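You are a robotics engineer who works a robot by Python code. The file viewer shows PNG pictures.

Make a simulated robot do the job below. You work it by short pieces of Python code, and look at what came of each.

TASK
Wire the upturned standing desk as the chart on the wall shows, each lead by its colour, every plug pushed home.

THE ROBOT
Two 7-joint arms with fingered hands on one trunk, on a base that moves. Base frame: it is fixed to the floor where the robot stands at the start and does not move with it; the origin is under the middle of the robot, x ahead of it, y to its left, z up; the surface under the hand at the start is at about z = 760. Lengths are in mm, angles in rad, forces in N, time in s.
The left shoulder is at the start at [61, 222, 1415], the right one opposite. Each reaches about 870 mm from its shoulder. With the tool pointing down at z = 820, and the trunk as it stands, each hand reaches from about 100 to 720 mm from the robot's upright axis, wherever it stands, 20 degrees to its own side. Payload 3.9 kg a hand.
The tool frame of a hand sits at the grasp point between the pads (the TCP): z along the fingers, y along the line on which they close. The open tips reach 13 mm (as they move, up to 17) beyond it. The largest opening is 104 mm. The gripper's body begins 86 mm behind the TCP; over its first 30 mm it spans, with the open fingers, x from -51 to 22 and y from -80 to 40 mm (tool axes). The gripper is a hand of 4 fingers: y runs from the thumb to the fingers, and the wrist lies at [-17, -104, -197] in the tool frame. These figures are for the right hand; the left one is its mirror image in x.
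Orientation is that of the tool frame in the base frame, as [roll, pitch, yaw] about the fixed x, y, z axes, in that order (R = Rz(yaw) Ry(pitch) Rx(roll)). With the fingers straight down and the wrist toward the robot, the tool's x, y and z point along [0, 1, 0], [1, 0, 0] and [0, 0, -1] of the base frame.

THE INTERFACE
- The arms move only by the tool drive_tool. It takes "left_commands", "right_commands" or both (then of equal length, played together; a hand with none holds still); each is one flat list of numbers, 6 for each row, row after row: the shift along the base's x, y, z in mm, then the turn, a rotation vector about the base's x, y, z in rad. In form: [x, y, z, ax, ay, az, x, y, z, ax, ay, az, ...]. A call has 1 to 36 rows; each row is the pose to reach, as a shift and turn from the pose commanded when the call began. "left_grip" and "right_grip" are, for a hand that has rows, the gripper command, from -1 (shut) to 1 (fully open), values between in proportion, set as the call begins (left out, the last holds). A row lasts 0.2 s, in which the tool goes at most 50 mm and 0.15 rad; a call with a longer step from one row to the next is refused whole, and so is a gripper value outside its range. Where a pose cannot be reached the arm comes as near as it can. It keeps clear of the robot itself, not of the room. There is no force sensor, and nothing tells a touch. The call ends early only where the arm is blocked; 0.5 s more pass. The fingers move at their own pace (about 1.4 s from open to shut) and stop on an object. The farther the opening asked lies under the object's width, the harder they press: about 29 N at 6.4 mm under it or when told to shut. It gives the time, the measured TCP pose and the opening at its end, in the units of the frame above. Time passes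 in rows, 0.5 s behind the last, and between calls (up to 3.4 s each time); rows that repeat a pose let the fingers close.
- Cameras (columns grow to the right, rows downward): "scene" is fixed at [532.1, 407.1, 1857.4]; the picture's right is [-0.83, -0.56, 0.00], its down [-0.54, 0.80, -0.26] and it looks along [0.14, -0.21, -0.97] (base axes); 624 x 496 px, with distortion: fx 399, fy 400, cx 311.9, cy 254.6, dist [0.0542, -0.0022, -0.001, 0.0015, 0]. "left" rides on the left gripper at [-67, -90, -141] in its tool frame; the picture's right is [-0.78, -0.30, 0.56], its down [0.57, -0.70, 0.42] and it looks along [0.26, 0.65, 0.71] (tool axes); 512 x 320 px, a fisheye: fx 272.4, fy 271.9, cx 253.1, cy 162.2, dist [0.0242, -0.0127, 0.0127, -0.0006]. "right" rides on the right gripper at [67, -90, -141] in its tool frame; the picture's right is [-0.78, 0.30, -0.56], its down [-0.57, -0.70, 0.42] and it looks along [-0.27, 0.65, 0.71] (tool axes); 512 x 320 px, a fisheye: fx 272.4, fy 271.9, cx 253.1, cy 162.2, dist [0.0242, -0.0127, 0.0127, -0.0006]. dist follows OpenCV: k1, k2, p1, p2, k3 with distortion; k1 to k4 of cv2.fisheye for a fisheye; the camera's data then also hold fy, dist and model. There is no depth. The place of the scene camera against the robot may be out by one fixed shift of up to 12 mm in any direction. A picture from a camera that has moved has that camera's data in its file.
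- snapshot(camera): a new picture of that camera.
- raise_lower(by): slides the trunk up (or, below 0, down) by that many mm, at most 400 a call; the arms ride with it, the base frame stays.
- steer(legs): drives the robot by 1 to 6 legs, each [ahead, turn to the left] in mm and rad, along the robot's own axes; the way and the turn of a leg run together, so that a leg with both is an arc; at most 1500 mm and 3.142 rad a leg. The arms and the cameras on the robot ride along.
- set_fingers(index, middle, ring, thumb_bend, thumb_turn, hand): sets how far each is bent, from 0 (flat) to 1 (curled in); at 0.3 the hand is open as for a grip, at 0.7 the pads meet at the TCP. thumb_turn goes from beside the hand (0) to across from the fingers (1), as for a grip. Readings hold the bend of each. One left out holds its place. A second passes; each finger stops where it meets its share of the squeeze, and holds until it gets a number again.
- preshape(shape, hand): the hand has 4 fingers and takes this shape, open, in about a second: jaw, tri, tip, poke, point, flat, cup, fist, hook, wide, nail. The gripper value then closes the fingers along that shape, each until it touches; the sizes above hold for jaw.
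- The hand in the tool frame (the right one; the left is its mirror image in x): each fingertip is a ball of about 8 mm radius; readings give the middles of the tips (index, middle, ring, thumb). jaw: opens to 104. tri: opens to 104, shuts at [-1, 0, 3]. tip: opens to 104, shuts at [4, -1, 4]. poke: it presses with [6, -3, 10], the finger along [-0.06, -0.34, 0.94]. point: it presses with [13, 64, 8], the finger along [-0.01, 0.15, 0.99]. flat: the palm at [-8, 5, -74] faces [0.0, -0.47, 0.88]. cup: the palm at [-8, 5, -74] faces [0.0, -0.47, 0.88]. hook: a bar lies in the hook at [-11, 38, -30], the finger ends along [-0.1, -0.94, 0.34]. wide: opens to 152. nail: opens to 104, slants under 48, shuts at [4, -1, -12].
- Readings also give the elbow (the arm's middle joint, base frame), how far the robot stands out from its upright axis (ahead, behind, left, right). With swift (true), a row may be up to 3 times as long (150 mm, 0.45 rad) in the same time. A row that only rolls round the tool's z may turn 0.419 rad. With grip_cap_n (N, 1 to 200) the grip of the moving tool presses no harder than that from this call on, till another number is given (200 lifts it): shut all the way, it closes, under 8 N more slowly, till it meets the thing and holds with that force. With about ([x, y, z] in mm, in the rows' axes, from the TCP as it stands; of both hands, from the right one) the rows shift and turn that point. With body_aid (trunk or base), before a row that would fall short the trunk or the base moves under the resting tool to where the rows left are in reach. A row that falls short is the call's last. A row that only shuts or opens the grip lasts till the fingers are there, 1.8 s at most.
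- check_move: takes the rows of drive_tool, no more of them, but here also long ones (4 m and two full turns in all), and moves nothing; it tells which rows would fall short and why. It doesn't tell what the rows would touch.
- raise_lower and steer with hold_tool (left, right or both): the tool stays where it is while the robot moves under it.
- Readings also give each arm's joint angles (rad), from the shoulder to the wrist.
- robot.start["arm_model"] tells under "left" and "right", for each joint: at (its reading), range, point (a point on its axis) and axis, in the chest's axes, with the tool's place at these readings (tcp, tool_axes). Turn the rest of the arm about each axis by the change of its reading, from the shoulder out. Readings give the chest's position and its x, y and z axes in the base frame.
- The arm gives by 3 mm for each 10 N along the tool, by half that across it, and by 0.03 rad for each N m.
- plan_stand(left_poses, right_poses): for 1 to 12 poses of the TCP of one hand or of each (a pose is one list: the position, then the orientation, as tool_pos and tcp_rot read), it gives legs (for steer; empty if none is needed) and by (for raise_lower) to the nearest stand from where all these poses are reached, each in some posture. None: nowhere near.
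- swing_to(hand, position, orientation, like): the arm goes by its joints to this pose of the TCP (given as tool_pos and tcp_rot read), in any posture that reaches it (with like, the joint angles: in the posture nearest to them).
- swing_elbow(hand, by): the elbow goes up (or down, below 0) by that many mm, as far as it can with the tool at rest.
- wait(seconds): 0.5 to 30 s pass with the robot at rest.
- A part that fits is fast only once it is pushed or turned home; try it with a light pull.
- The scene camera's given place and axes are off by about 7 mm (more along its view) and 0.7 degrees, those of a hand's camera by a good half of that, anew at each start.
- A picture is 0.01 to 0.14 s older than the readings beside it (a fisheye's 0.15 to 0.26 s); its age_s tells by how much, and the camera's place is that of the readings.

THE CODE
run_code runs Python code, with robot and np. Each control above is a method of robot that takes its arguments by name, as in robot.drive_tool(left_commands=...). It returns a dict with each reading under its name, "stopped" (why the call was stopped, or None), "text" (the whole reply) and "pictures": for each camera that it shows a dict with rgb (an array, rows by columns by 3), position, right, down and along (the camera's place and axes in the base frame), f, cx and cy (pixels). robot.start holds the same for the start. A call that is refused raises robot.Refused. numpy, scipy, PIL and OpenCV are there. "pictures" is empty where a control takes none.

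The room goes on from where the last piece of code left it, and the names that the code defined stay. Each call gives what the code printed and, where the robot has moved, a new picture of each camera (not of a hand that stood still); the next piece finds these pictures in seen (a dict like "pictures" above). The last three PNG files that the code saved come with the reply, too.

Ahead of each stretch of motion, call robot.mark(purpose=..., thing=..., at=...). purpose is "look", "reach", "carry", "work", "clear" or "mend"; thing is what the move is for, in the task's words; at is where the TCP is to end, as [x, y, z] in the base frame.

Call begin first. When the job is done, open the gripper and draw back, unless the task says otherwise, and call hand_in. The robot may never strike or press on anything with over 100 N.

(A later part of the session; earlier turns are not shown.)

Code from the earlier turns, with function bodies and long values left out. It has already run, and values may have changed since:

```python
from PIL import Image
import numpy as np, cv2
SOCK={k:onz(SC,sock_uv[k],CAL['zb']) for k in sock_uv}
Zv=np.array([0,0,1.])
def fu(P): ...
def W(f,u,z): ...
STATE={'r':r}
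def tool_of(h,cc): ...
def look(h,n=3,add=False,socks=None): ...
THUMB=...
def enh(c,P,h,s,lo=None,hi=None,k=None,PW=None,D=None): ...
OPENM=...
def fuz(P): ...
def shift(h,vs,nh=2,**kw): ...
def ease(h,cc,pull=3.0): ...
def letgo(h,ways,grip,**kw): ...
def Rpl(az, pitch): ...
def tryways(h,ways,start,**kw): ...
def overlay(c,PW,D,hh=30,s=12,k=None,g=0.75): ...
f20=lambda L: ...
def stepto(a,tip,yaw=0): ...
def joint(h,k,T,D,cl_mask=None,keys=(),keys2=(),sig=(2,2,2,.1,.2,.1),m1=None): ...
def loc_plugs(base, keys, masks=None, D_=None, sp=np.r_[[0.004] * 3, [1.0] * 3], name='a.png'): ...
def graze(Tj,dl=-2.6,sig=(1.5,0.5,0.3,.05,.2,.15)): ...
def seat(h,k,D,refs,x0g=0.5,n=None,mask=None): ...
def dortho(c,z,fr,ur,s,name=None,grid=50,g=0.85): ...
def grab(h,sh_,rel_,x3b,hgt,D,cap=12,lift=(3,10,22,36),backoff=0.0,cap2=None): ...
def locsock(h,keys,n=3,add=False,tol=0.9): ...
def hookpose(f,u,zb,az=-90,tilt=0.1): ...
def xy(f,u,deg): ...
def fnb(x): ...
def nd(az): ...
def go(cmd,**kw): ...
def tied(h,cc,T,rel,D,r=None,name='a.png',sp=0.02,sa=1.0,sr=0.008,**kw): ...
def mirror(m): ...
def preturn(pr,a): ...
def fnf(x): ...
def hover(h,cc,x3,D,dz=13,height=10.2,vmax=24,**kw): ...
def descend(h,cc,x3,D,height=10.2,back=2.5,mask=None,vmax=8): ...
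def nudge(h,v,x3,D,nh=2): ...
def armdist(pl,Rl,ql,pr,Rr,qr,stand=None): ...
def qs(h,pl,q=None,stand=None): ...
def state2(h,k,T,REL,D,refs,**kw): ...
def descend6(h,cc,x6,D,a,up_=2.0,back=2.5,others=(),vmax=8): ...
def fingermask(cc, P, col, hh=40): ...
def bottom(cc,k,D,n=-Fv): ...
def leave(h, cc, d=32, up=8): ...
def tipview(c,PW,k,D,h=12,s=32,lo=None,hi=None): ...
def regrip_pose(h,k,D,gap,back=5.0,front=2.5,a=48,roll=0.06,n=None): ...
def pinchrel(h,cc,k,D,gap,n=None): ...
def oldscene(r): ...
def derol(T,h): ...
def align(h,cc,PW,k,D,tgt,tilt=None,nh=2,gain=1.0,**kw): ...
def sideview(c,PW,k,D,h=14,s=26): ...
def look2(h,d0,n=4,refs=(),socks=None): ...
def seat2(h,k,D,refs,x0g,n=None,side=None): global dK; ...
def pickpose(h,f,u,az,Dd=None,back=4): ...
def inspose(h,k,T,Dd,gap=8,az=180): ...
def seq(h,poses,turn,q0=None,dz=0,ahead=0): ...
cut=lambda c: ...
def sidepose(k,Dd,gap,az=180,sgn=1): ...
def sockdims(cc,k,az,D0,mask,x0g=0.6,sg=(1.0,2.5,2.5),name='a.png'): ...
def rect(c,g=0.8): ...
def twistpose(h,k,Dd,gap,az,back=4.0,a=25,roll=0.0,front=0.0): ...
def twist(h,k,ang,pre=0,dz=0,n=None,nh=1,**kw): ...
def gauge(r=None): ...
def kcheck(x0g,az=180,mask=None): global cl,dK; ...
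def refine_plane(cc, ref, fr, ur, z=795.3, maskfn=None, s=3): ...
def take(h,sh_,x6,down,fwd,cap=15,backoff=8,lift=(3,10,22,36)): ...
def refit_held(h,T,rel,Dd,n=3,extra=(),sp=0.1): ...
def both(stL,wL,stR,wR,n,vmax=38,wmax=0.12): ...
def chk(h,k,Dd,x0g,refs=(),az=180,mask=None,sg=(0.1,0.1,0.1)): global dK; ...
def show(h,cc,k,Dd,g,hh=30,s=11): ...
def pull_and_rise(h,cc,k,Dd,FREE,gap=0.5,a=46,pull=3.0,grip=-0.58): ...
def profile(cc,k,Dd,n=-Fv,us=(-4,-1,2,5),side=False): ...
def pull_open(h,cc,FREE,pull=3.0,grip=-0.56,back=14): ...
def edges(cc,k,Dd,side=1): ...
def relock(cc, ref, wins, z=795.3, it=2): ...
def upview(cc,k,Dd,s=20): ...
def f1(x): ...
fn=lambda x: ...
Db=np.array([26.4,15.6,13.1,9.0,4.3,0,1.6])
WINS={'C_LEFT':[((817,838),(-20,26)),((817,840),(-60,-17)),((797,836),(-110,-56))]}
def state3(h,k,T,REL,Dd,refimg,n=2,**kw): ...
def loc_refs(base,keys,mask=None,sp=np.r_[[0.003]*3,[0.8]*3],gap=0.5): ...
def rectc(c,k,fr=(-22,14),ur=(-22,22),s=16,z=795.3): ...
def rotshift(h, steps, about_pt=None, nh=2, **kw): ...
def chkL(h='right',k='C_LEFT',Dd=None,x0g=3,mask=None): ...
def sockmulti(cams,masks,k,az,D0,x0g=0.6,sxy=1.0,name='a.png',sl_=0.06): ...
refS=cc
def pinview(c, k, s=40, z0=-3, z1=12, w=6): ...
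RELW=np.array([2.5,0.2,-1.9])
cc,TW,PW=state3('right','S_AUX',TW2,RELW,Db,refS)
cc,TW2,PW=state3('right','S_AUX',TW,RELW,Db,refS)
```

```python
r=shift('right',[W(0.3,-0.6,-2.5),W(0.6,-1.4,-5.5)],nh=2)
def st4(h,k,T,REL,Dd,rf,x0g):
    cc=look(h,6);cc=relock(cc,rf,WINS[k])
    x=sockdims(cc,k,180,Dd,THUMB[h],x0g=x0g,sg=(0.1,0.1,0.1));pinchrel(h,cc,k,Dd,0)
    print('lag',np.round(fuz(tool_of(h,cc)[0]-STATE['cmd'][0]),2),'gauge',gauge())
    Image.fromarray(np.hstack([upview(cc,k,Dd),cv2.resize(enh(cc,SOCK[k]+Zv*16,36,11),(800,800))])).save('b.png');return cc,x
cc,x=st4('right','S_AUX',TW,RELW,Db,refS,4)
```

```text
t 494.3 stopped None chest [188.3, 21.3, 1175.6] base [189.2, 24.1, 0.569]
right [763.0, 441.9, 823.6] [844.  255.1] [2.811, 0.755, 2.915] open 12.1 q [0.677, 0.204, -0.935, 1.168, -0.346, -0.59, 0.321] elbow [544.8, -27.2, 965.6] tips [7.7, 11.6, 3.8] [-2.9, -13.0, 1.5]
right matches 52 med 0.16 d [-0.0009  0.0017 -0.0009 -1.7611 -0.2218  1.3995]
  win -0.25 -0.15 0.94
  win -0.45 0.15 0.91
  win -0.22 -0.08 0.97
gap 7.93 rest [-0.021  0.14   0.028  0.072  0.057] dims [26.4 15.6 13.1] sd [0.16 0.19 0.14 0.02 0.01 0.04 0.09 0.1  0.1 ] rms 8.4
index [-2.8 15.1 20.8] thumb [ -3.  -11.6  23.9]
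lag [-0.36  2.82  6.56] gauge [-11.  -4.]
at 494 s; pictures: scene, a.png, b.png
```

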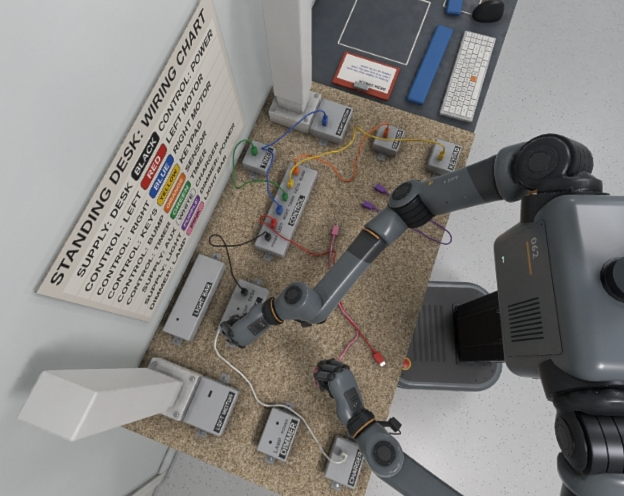

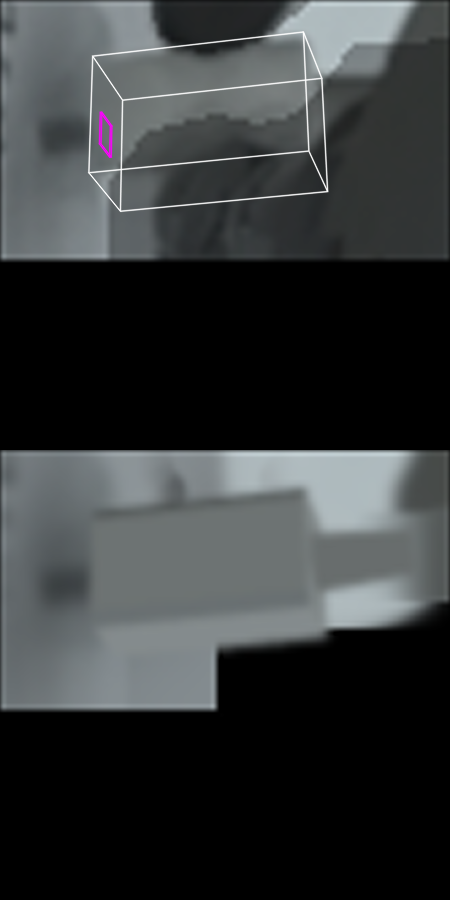

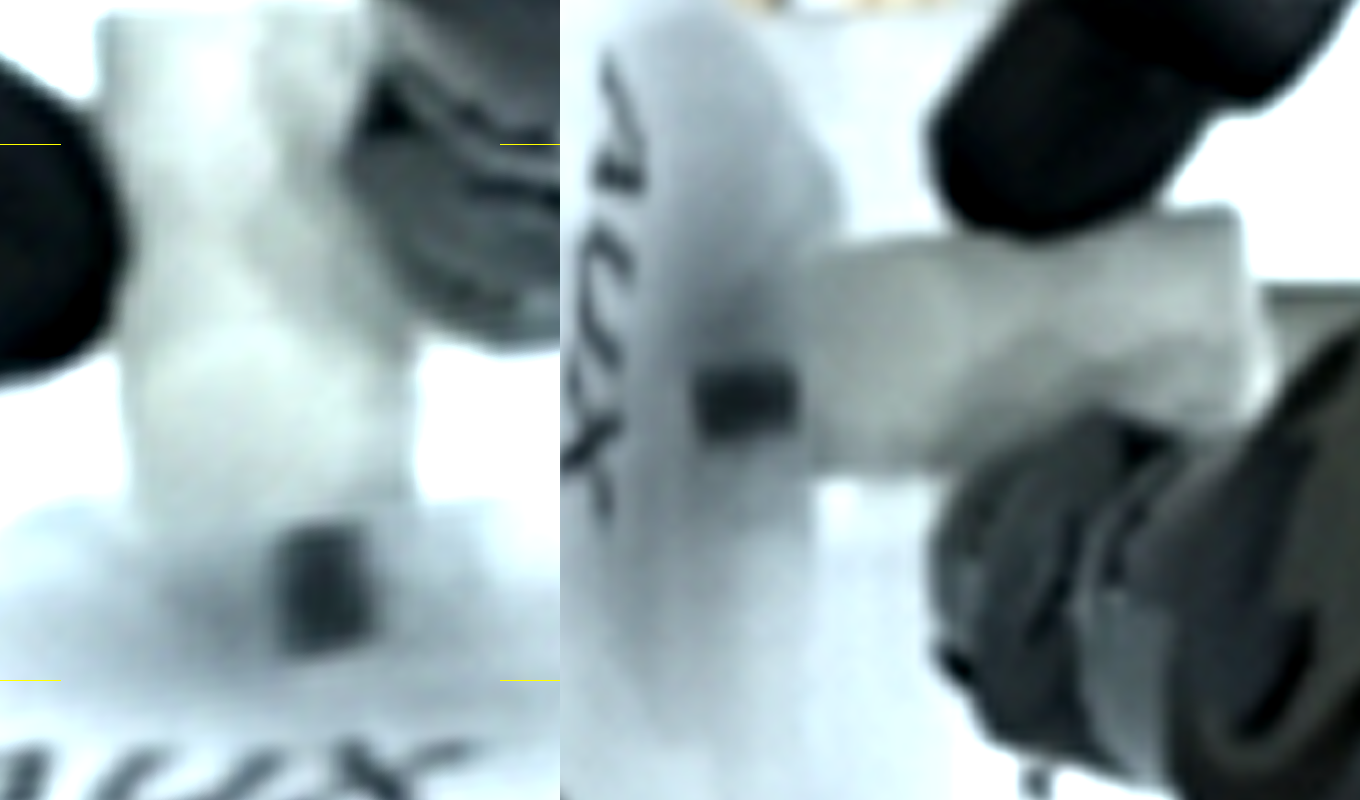

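```python
r=shift('right',[W(0.5,-1.4,0),W(1.0,-2.8,-0.5)],nh=2)
cc,x=st4('right','S_AUX',TW,RELW,Db,refS,6)
```

```text
t 495.4 stopped None chest [188.4, 21.6, 1175.6] base [189.2, 24.2, 0.569]
right [764.5, 441.6, 823.8] [845.4 254.4] [2.808, 0.755, 2.914] open 12.3 q [0.674, 0.215, -0.935, 1.18, -0.34, -0.586, 0.316] elbow [547.7, -32.3, 960.2] tips [8.4, 11.9, 4.0] [-2.1, -13.2, 2.5]
right matches 51 med 0.12 d [-0.0006  0.0005 -0.0008 -1.0863  0.7097  0.6655]
  win 0.18 0.12 0.95
  win 0.15 0.12 0.98
  win 0.15 0.08 0.99
gap 7.16 rest [ 0.016  0.152 -0.009  0.024 -0.221] dims [26.4 15.6 13.1] sd [0.12 0.19 0.16 0.01 0.01 0.03 0.09 0.09 0.1 ] rms 5.2
index [-2.1 13.5 20.7] thumb [ -1.9 -13.7  22.9]
lag [-0.41  3.42  7.41] gauge [-10.   0.]
at 495 s; pictures: scene, a.png, b.png
```

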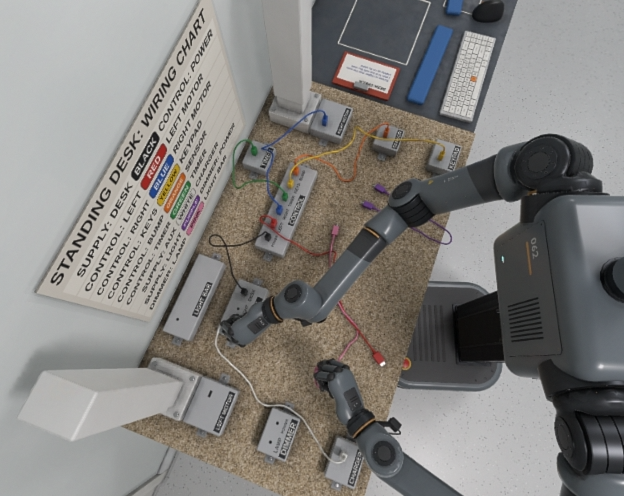

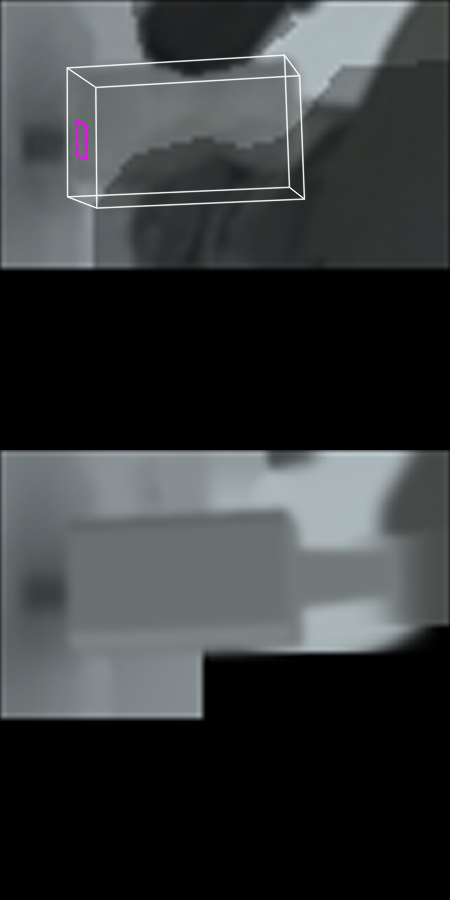

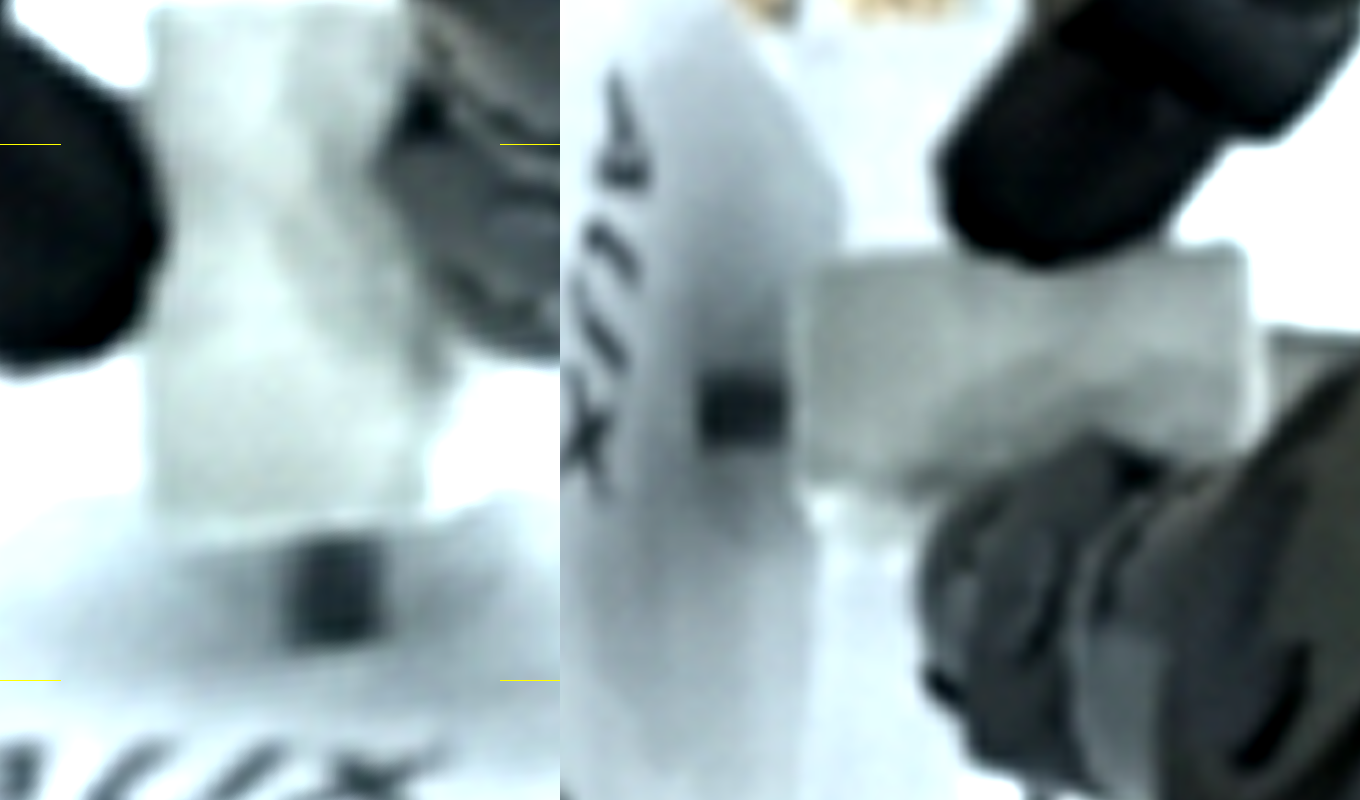

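```python
r=shift('right',[W(0.3,-0.8,-2),W(0.7,-1.6,-4.5),W(1.0,-2.0,-7)],nh=2,grip_cap_n=19)
cc,x=st4('right','S_AUX',TW,RELW,Db,refS,4)
```

```text
t 496.5 stopped None chest [186.4, 20.1, 1174.8] base [189.1, 24.1, 0.569]
right [764.4, 438.9, 820.5] [844.7 251.8] [2.801, 0.757, 2.915] open 12.0 q [0.667, 0.211, -0.93, 1.168, -0.358, -0.572, 0.326] elbow [544.0, -30.6, 958.4] tips [8.4, 11.9, 4.0] [-2.1, -13.2, 2.5]
right matches 49 med 0.14 d [-0.0031  0.0015 -0.0004 -0.9117 -0.986   1.1933]
  win -0.12 -0.12 0.94
  win -0.18 0.12 0.96
  win -0.15 -0.12 0.98
gap 5.67 rest [ 0.113 -0.179 -0.016 -0.014 -0.045] dims [26.4 15.5 13.1] sd [0.13 0.19 0.16 0.01 0.01 0.04 0.09 0.1  0.1 ] rms 5.9
index [-2.6 12.3 18.5] thumb [ -2.3 -14.9  20.7]
lag [-1.9   4.25 12.22] gauge [-20.  -6.]
at 497 s; pictures: scene, a.png, b.png
```

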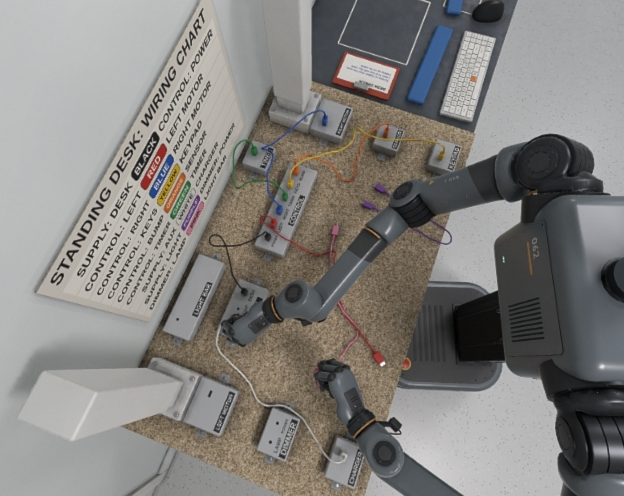

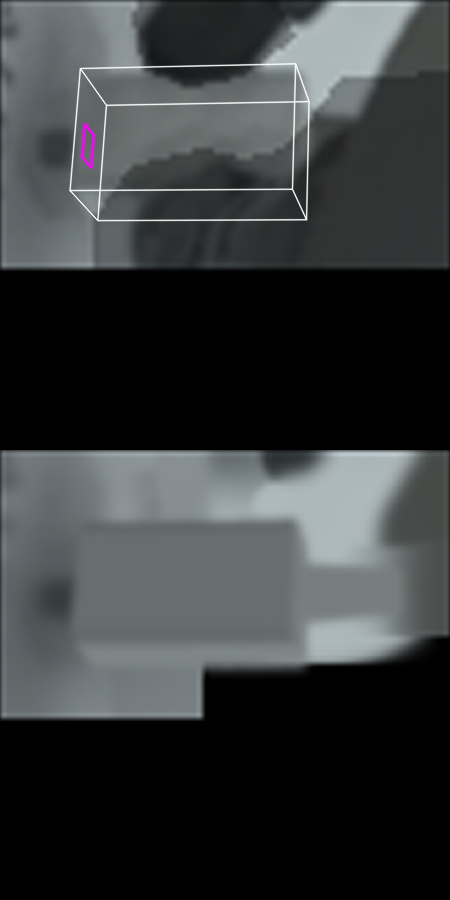

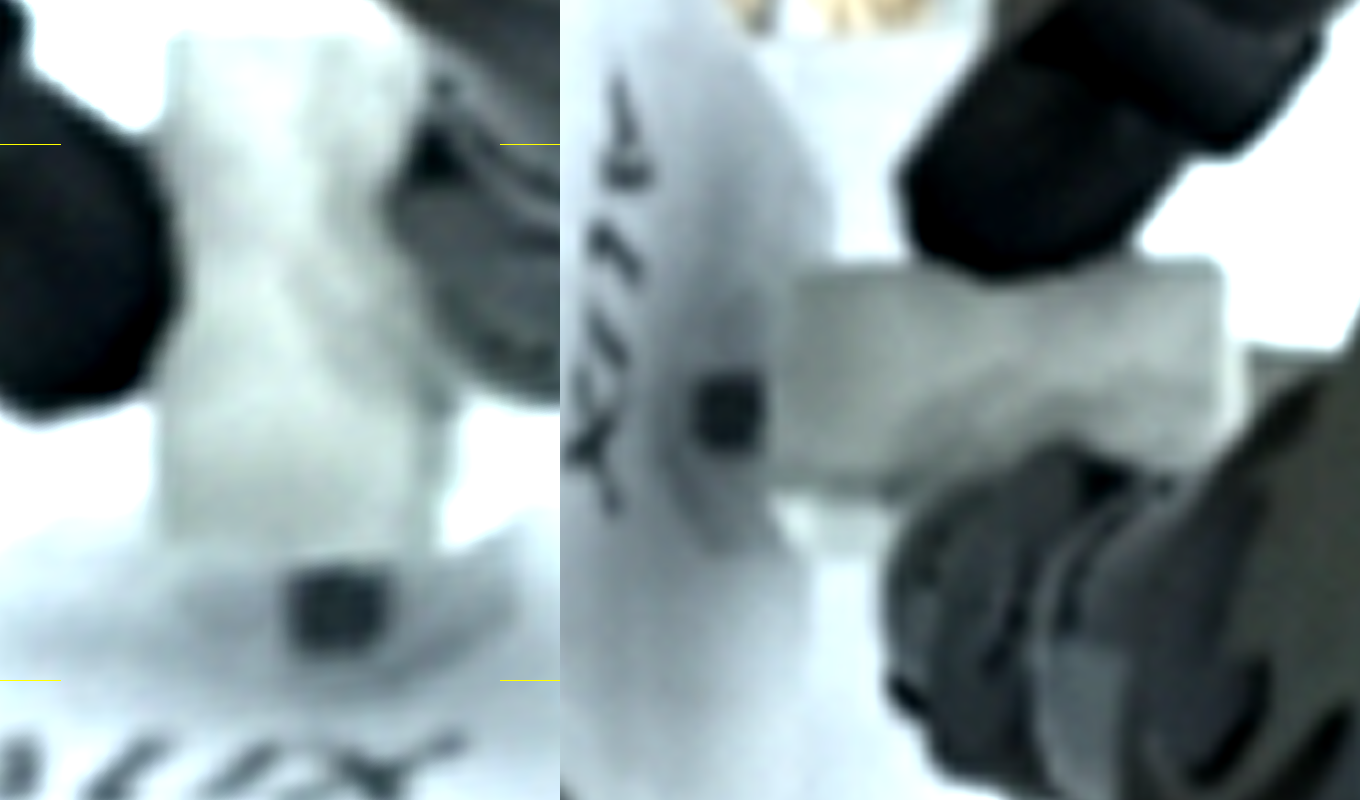

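```python
r=shift('right',[W(1.4,0.4,0),W(2.8,0.8,0)],nh=2)
cc,x=st4('right','S_AUX',TW,RELW,Db,refS,4)
```

```text
t 497.4 stopped None chest [185.9, 19.7, 1174.8] base [189.1, 24.1, 0.569]
right [765.0, 440.4, 820.2] [845.6 253.1] [2.802, 0.758, 2.912] open 12.4 q [0.672, 0.208, -0.93, 1.159, -0.354, -0.569, 0.326] elbow [549.5, -29.0, 963.9] tips [7.0, 10.8, 3.9] [-2.1, -13.2, 2.5]
right matches 51 med 0.14 d [-0.0007  0.0007  0.0005 -0.8704 -0.6839  1.5816]
  win -0.12 -0.15 0.94
  win -0.22 0.05 0.97
  win -0.15 -0.12 0.99
gap 5.6 rest [ 0.131 -0.223 -0.008 -0.018  0.002] dims [26.4 15.6 13.1] sd [0.12 0.19 0.15 0.01 0.01 0.04 0.09 0.1  0.1 ] rms 5.4
index [-1.1 11.3 18.9] thumb [ -1.4 -14.4  20.3]
lag [-3.8   3.95 11.81] gauge [-24. -10.]
at 497 s; pictures: scene, a.png, b.png
```

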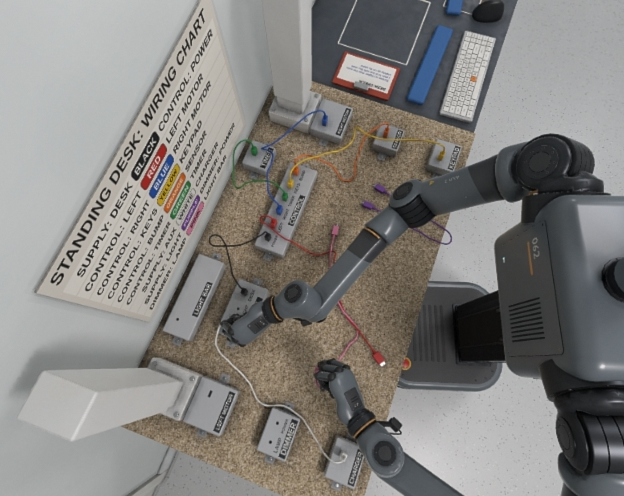

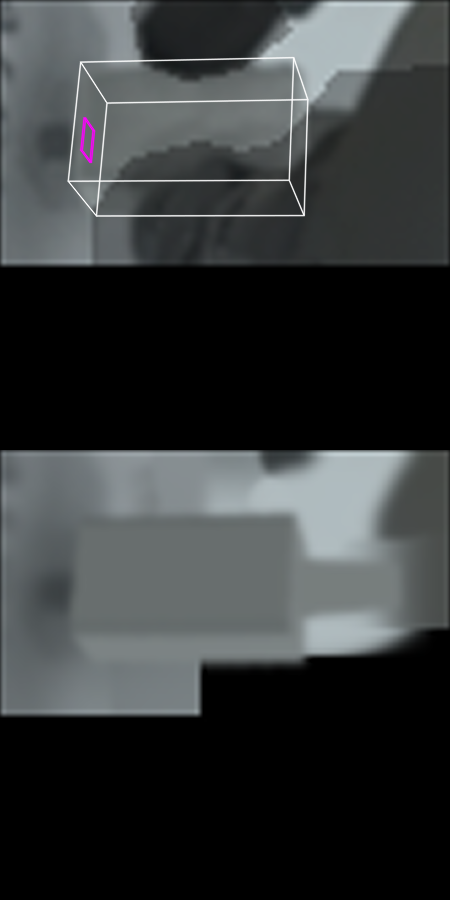

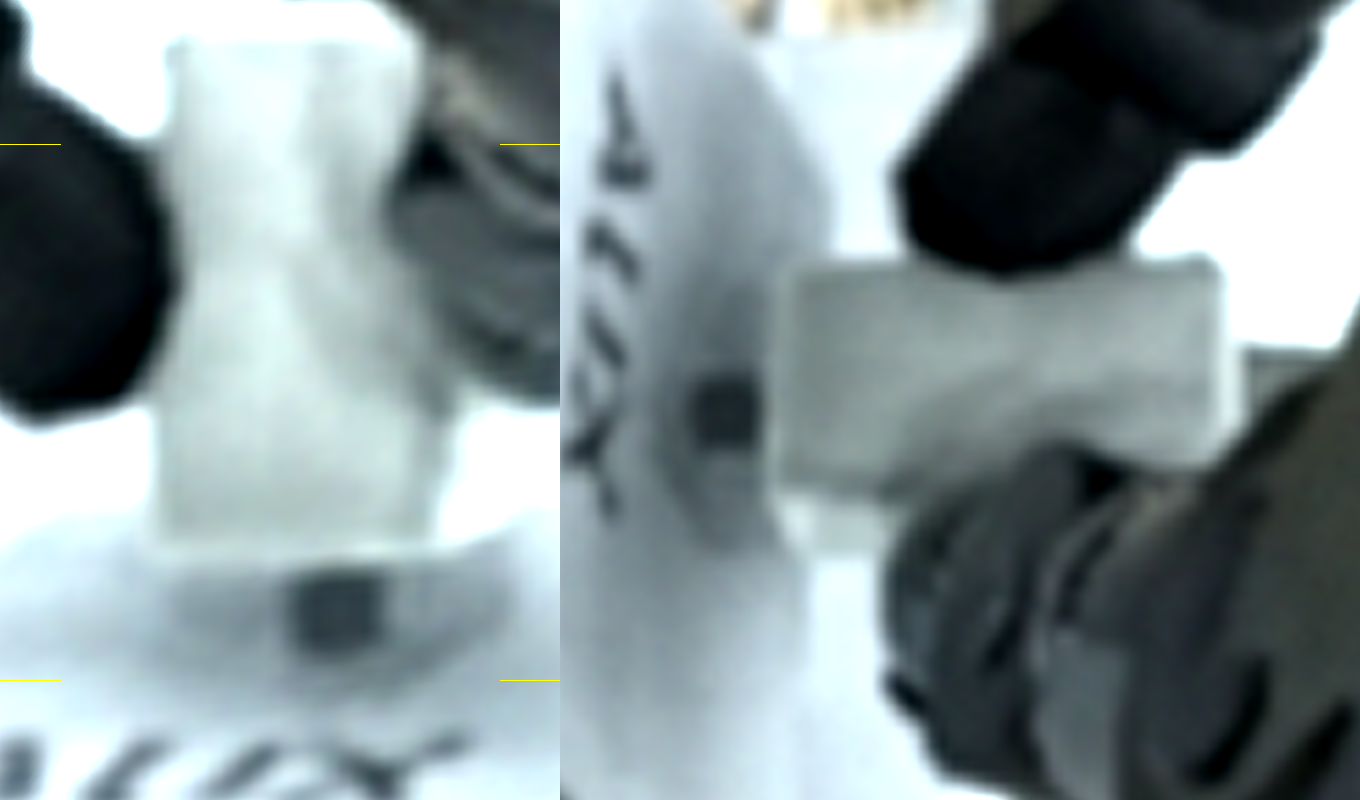

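```python
r=shift('right',[W(-2,0,0),W(-4,0,0),W(-5.8,0,0)],nh=2)
cc,x=st4('right','S_AUX',TW,RELW,Db,refS,4)
```

```text
t 498.5 stopped None chest [186.6, 22.6, 1175.7] base [189.2, 24.2, 0.569]
right [761.5, 439.1, 816.9] [841.9 252.7] [2.804, 0.758, 2.914] open 10.3 q [0.656, 0.208, -0.932, 1.173, -0.37, -0.574, 0.33] elbow [545.1, -31.6, 960.3] tips [7.9, 13.0, 4.0] [-4.1, -11.6, 0.9]
right matches 49 med 0.14 d [-0.0024 -0.     -0.0004 -0.9288 -0.2015  1.594 ]
  win 0.22 0.15 0.93
  win 0.18 0.15 0.96
  win 0.15 0.08 0.98
gap 2.35 rest [-0.053  0.133  0.022  0.05  -0.179] dims [26.3 15.6 13.1] sd [0.15 0.19 0.18 0.01 0.01 0.05 0.09 0.1  0.1 ] rms 7.2
index [-4.4 13.1 14.6] thumb [ -4.3 -14.1  19.1]
lag [-1.31  3.38  7.78] gauge [-11.   2.]
at 499 s; pictures: scene, right, a.png, b.png
```

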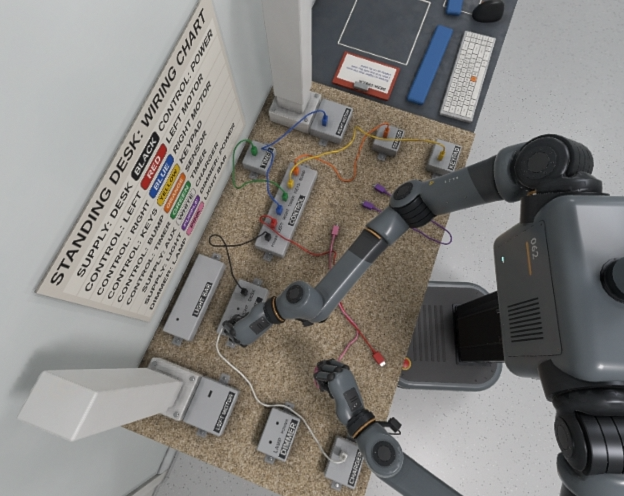

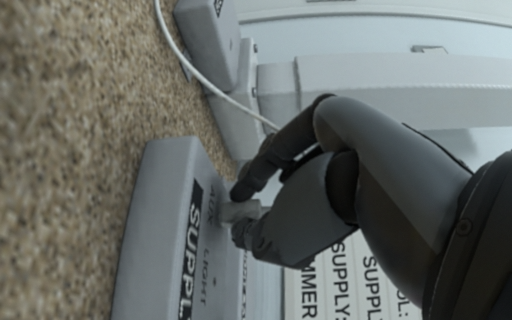

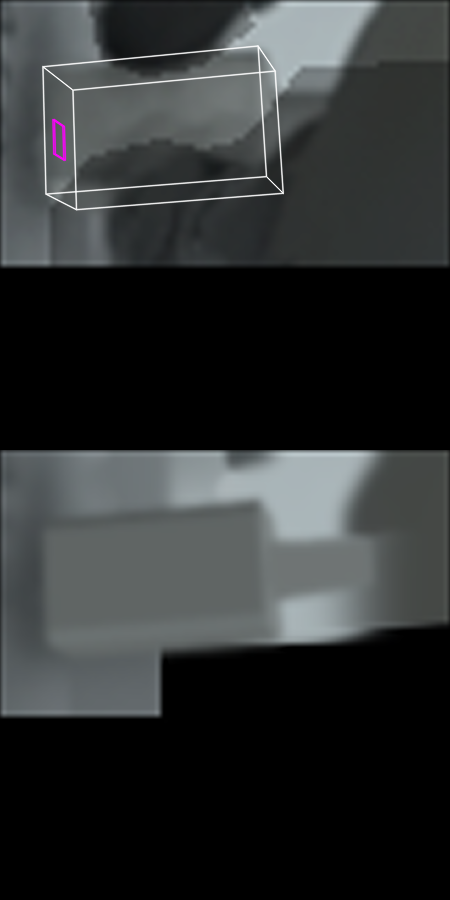

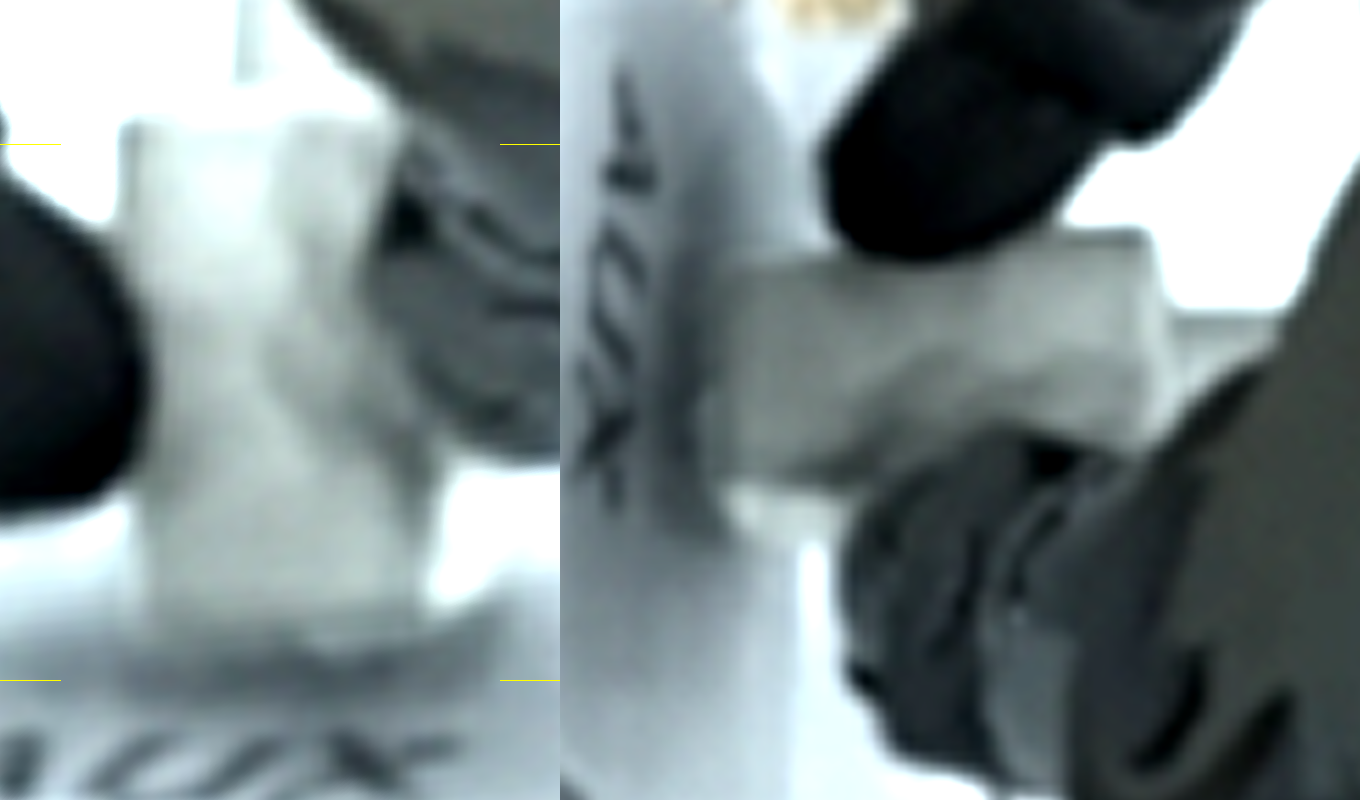

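```python
r=shift('right',[W(0.5,-1.5,-2.2),W(1.2,-3.0,-4.8)],nh=2)
cc,x=st4('right','S_AUX',TW,RELW,Db,refS,1.2)
```

```text
t 499.4 stopped None chest [186.8, 21.7, 1175.7] base [189.1, 24.1, 0.569]
right [762.3, 439.1, 814.6] [842.7 252.5] [2.799, 0.757, 2.913] open 10.2 q [0.653, 0.208, -0.929, 1.164, -0.379, -0.562, 0.337] elbow [544.2, -28.6, 956.4] tips [7.9, 13.0, 4.0] [-4.2, -10.0, 1.0]
right matches 48 med 0.13 d [-0.003  -0.0008 -0.0004 -0.7163 -0.4189  0.3448]
  win 0.18 -0.12 0.85
  win -0.18 -0.12 0.95
  win -0.15 -0.15 0.97
gap 1.53 rest [-0.084  0.132  0.024  0.028  0.047] dims [26.4 15.6 13.1] sd [0.14 0.19 0.18 0.01 0.01 0.08 0.09 0.1  0.1 ] rms 6.9
index [-5.  12.5 12.7] thumb [ -4.2 -13.2  17.6]
lag [-2.98  5.77 10.67] gauge [-17.  -1.]
at 499 s; pictures: scene, a.png, b.png
```

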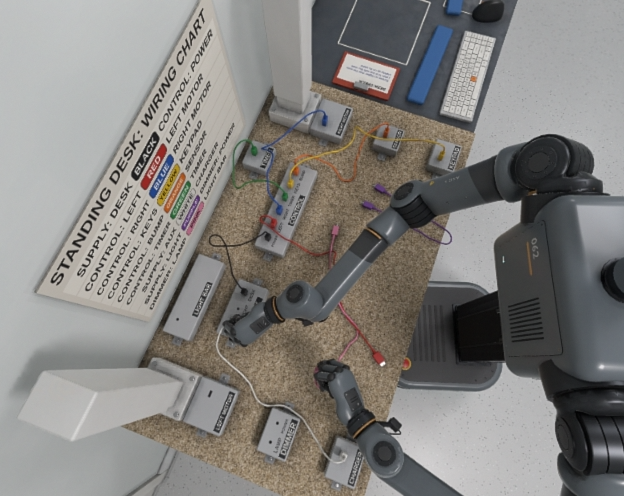

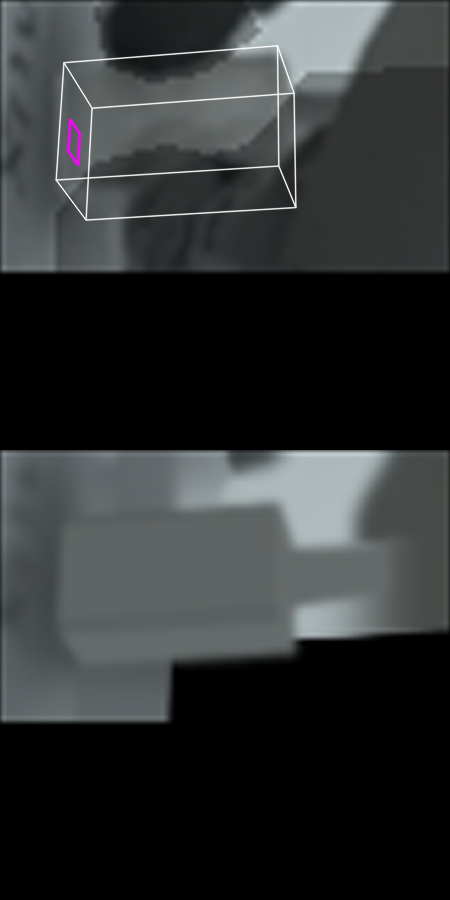

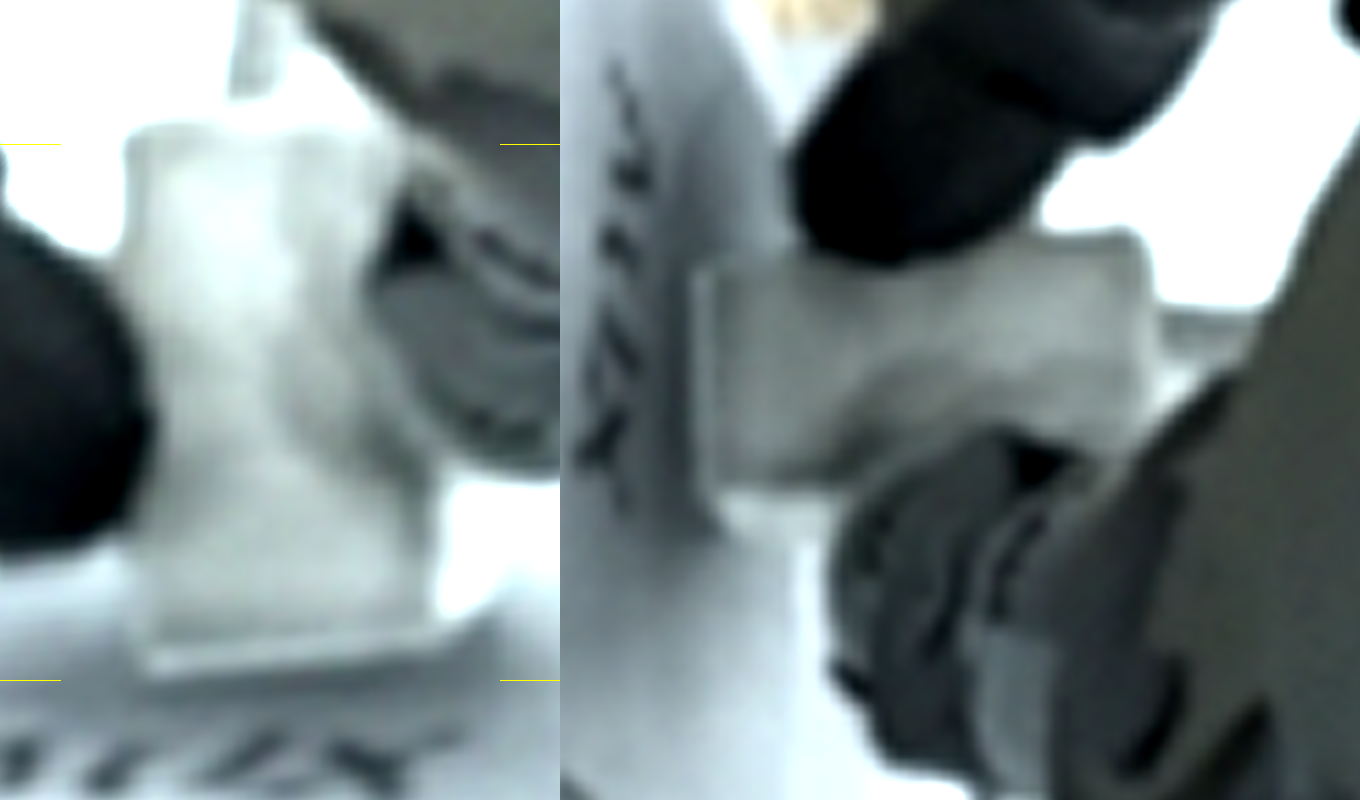

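```python
r=shift('right',[W(0.3,-1.5,-0.8),W(0.6,-3.0,-2.0)],nh=2)
cc,x=st4('right','S_AUX',TW,RELW,Db,refS,0.8)
```

```text
t 500.3 stopped None chest [186.3, 21.7, 1175.7] base [189.1, 24.1, 0.569]
right [761.2, 436.4, 811.5] [841.  250.1] [2.793, 0.754, 2.912] open 10.1 q [0.656, 0.223, -0.948, 1.168, -0.387, -0.553, 0.37] elbow [546.7, -36.3, 959.3] tips [7.9, 13.0, 4.0] [-4.5, -9.9, 0.4]
right matches 42 med 0.13 d [-0.0035  0.0011 -0.0006 -1.0932 -0.307   1.0608]
  win -0.18 -0.15 0.89
  win -0.48 -0.05 0.87
  win -0.48 -0.05 0.93
gap 0.61 rest [-0.036  0.071  0.009  0.013  0.294] dims [26.4 15.6 13.1] sd [0.16 0.19 0.18 0.02 0.01 0.06 0.1  0.1  0.1 ] rms 8.3
index [-5.9 11.  11.1] thumb [ -5.2 -14.8  16.4]
lag [-4.39  7.2  10.92] gauge [-21.  -1.]
at 500 s; pictures: scene, a.png, b.png
```

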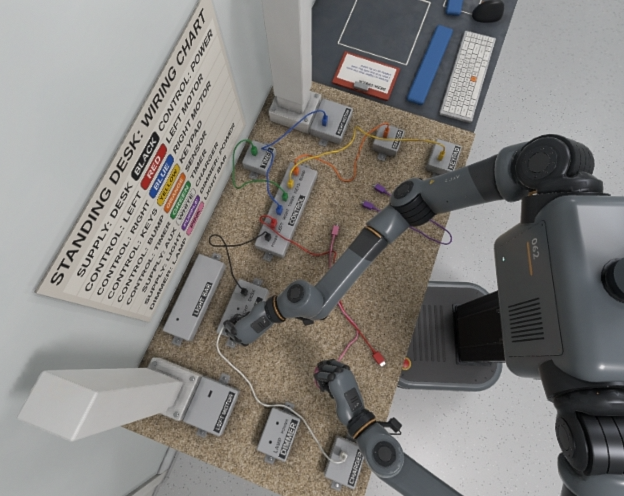

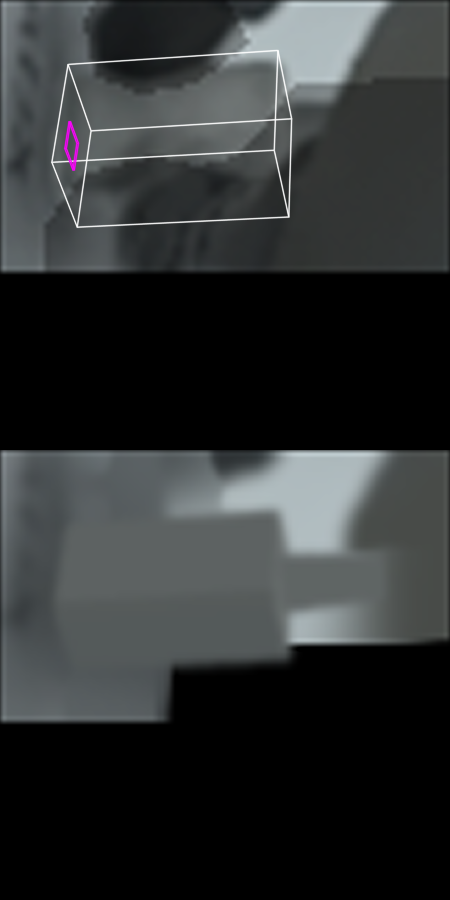

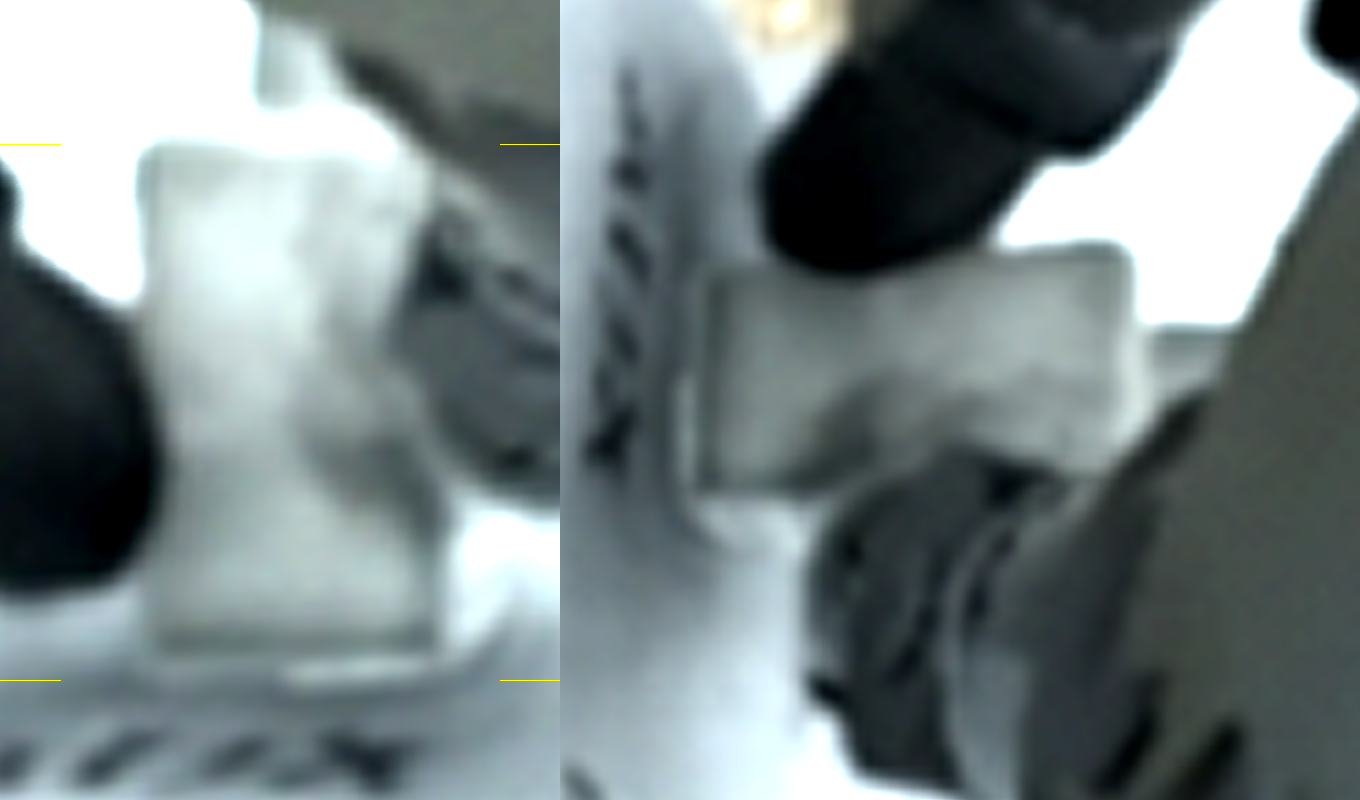

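```python
FREE=W(0.6,-0.2,1.6)
robot.mark(purpose='clear',thing='white plug in SUPPLY AUX',at=[float(v) for v in tool_of('right',cc)[0]+W(-20,0,22)])
r=pull_open('right',cc,FREE,pull=2.5,grip=-0.56,back=30)
def free_chk(h,k,Dd,rf,others=()):
    cc=look(h,8);cc=relock(cc,rf,WINS[k])
    x=sockdims(cc,k,180,Dd,OPENM[h],x0g=0.4,sg=(0.1,0.1,0.1));pinchrel(h,cc,k,Dd,0)
    for k2,D2 in others: print(k2,end=' ');sockdims(cc,k2,180,D2,OPENM[h],x0g=0.4,sg=(0.1,0.1,0.1),name=None)
    Image.fromarray(np.hstack([upview(cc,k,Dd)]+[upview(cc,k2,D2) for k2,D2 in others]+[cv2.resize(enh(cc,SOCK[k]+Zv*16,36,11),(800,800))])).save('b.png');return cc,x
cc,x=free_chk('right','S_AUX',Db,refS,[('S_DESK',Db)])
```

```text
t 501.6 stopped None chest [189.2, 22.4, 1175.6] base [189.2, 24.2, 0.567]
right [761.4, 437.5, 814.2] [841.5 251.1] [2.823, 0.75, 2.919] open 9.5 q [0.67, 0.22, -0.956, 1.182, -0.349, -0.599, 0.346] elbow [547.6, -36.6, 962.7] tips [7.9, 13.0, 4.0] [-4.9, -10.4, 0.8]
pull gauge [3. 8.]
t 503.4 stopped None chest [188.9, 22.3, 1175.8] base [189.2, 24.2, 0.569]
right [741.0, 430.8, 833.8] [820.1 249.3] [2.821, 0.753, 2.916] open 25.3 q [0.641, 0.253, -0.963, 1.323, -0.319, -0.696, 0.3] elbow [551.0, -44.3, 957.5] tips [8.2, 18.4, 4.3] [-0.3, -19.3, 3.0]
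right matches 61 med 0.13 d [-0.0018  0.0014 -0.0005 -1.2684 -0.6767  2.51  ]
  win -0.22 -0.08 0.92
  win -0.18 0.15 0.96
  win -0.15 0.12 0.95
gap 1.84 rest [ 0.102 -0.109  0.014 -0.021 -0.017] dims [26.3 15.6 13.1] sd [0.23 0.19 0.16 0.02 0.01 0.03 0.1  0.1  0.1 ] rms 10.4
index [-24.8  16.   32.7] thumb [-28.7 -22.4  30.7]
S_DESK Traceback (most recent call last):
  File "code398", line 9, in <module>
    cc,x=free_chk('right','S_AUX',Db,refS,[('S_DESK',Db)])
         ~~~~~~~~^^^^^^^^^^^^^^^^^^^^^^^^^^^^^^^^^^^^^^^^^
  File "code398", line 7, in free_chk
    for k2,D2 in others: print(k2,end=' ');sockdims(cc,k2,180,D2,OPENM[h],x0g=0.4,sg=(0.1,0.1,0.1),name=None)
                                           ~~~~~~~~^^^^^^^^^^^^^^^^^^^^^^^^^^^^^^^^^^^^^^^^^^^^^^^^^^^^^^^^^^
  File "code270", line 7, in sockdims
    x,sd=fitplug(v,lambda x:[f1(x)],x0,[.3,.3,.3,.02,.02,.03,.4,.4,.4],prior=lambda x:x/np.r_[5,.2,.2,.02,.02,.3,sg],iters=8)
         ~~~~~~~^^^^^^^^^^^^^^^^^^^^^^^^^^^^^^^^^^^^^^^^^^^^^^^^^^^^^^^^^^^^^^^^^^^^^^^^^^^^^^^^^^^^^^^^^^^^^^^^^^^^^^^^^^^^^
cv2.error: OpenCV(4.12.0) /io/opencv/modules/imgproc/src/resize.cpp:4208: error: (-215:Assertion failed) !ssize.empty() in function 'resize'
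at 503 s; pictures: scene, right, a.png
```

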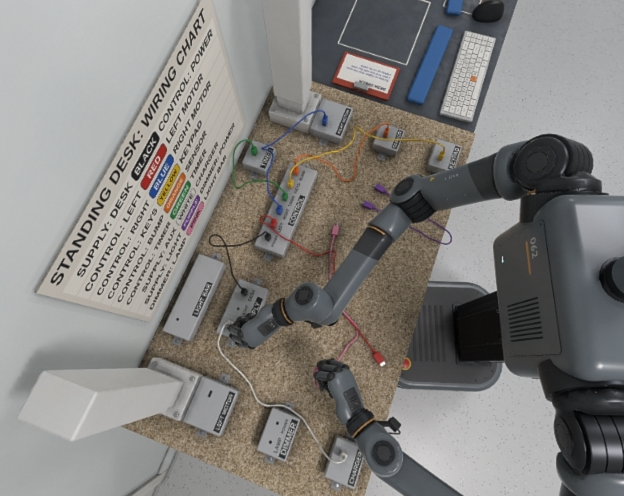

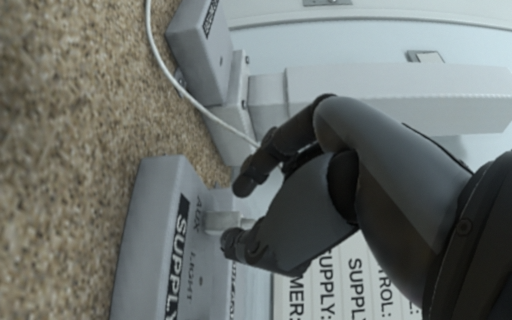

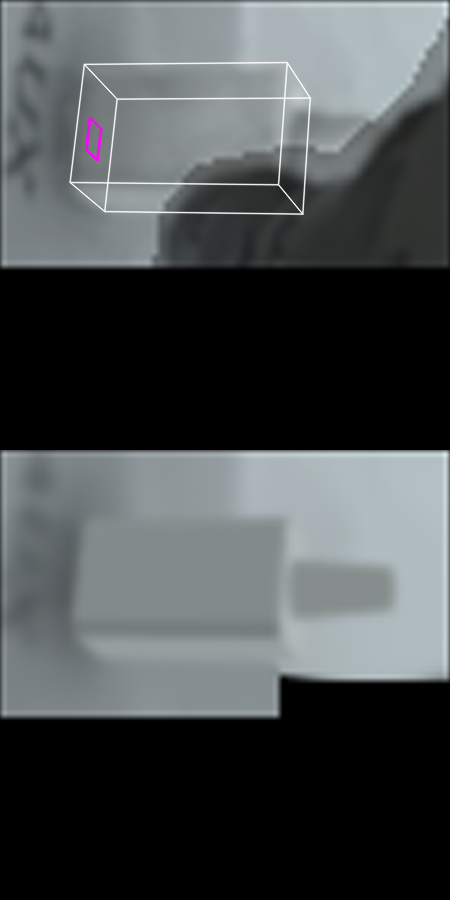

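```python
def free_chk(h,k,Dd,rf,others=()):
    cc=look(h,10);cc=relock(cc,rf,WINS[k])
    x=sockdims(cc,k,180,Dd,OPENM[h],x0g=0.4,sg=(0.1,0.1,0.1));pinchrel(h,cc,k,Dd,0)
    Image.fromarray(np.hstack([upview(cc,k,Dd)]+[cv2.resize(enh(cc,SOCK[k]+Zv*16,36,11),(800,800))])).save('b.png');return cc,x
cc,x=free_chk('right','S_AUX',Db,refS)
```

```text
right matches 61 med 0.12 d [-0.002   0.0014 -0.001  -1.2348 -0.7444  2.473 ]
  win -0.18 -0.05 0.92
  win -0.08 0.15 0.96
  win -0.12 0.15 0.95
gap 1.83 rest [ 0.089 -0.115  0.014 -0.022 -0.013] dims [26.3 15.6 13.1] sd [0.23 0.19 0.16 0.02 0.01 0.03 0.1  0.1  0.1 ] rms 10.3
index [-24.9  15.9  32.8] thumb [-28.9 -22.5  30.8]
at 503 s; pictures: a.png, b.png
```

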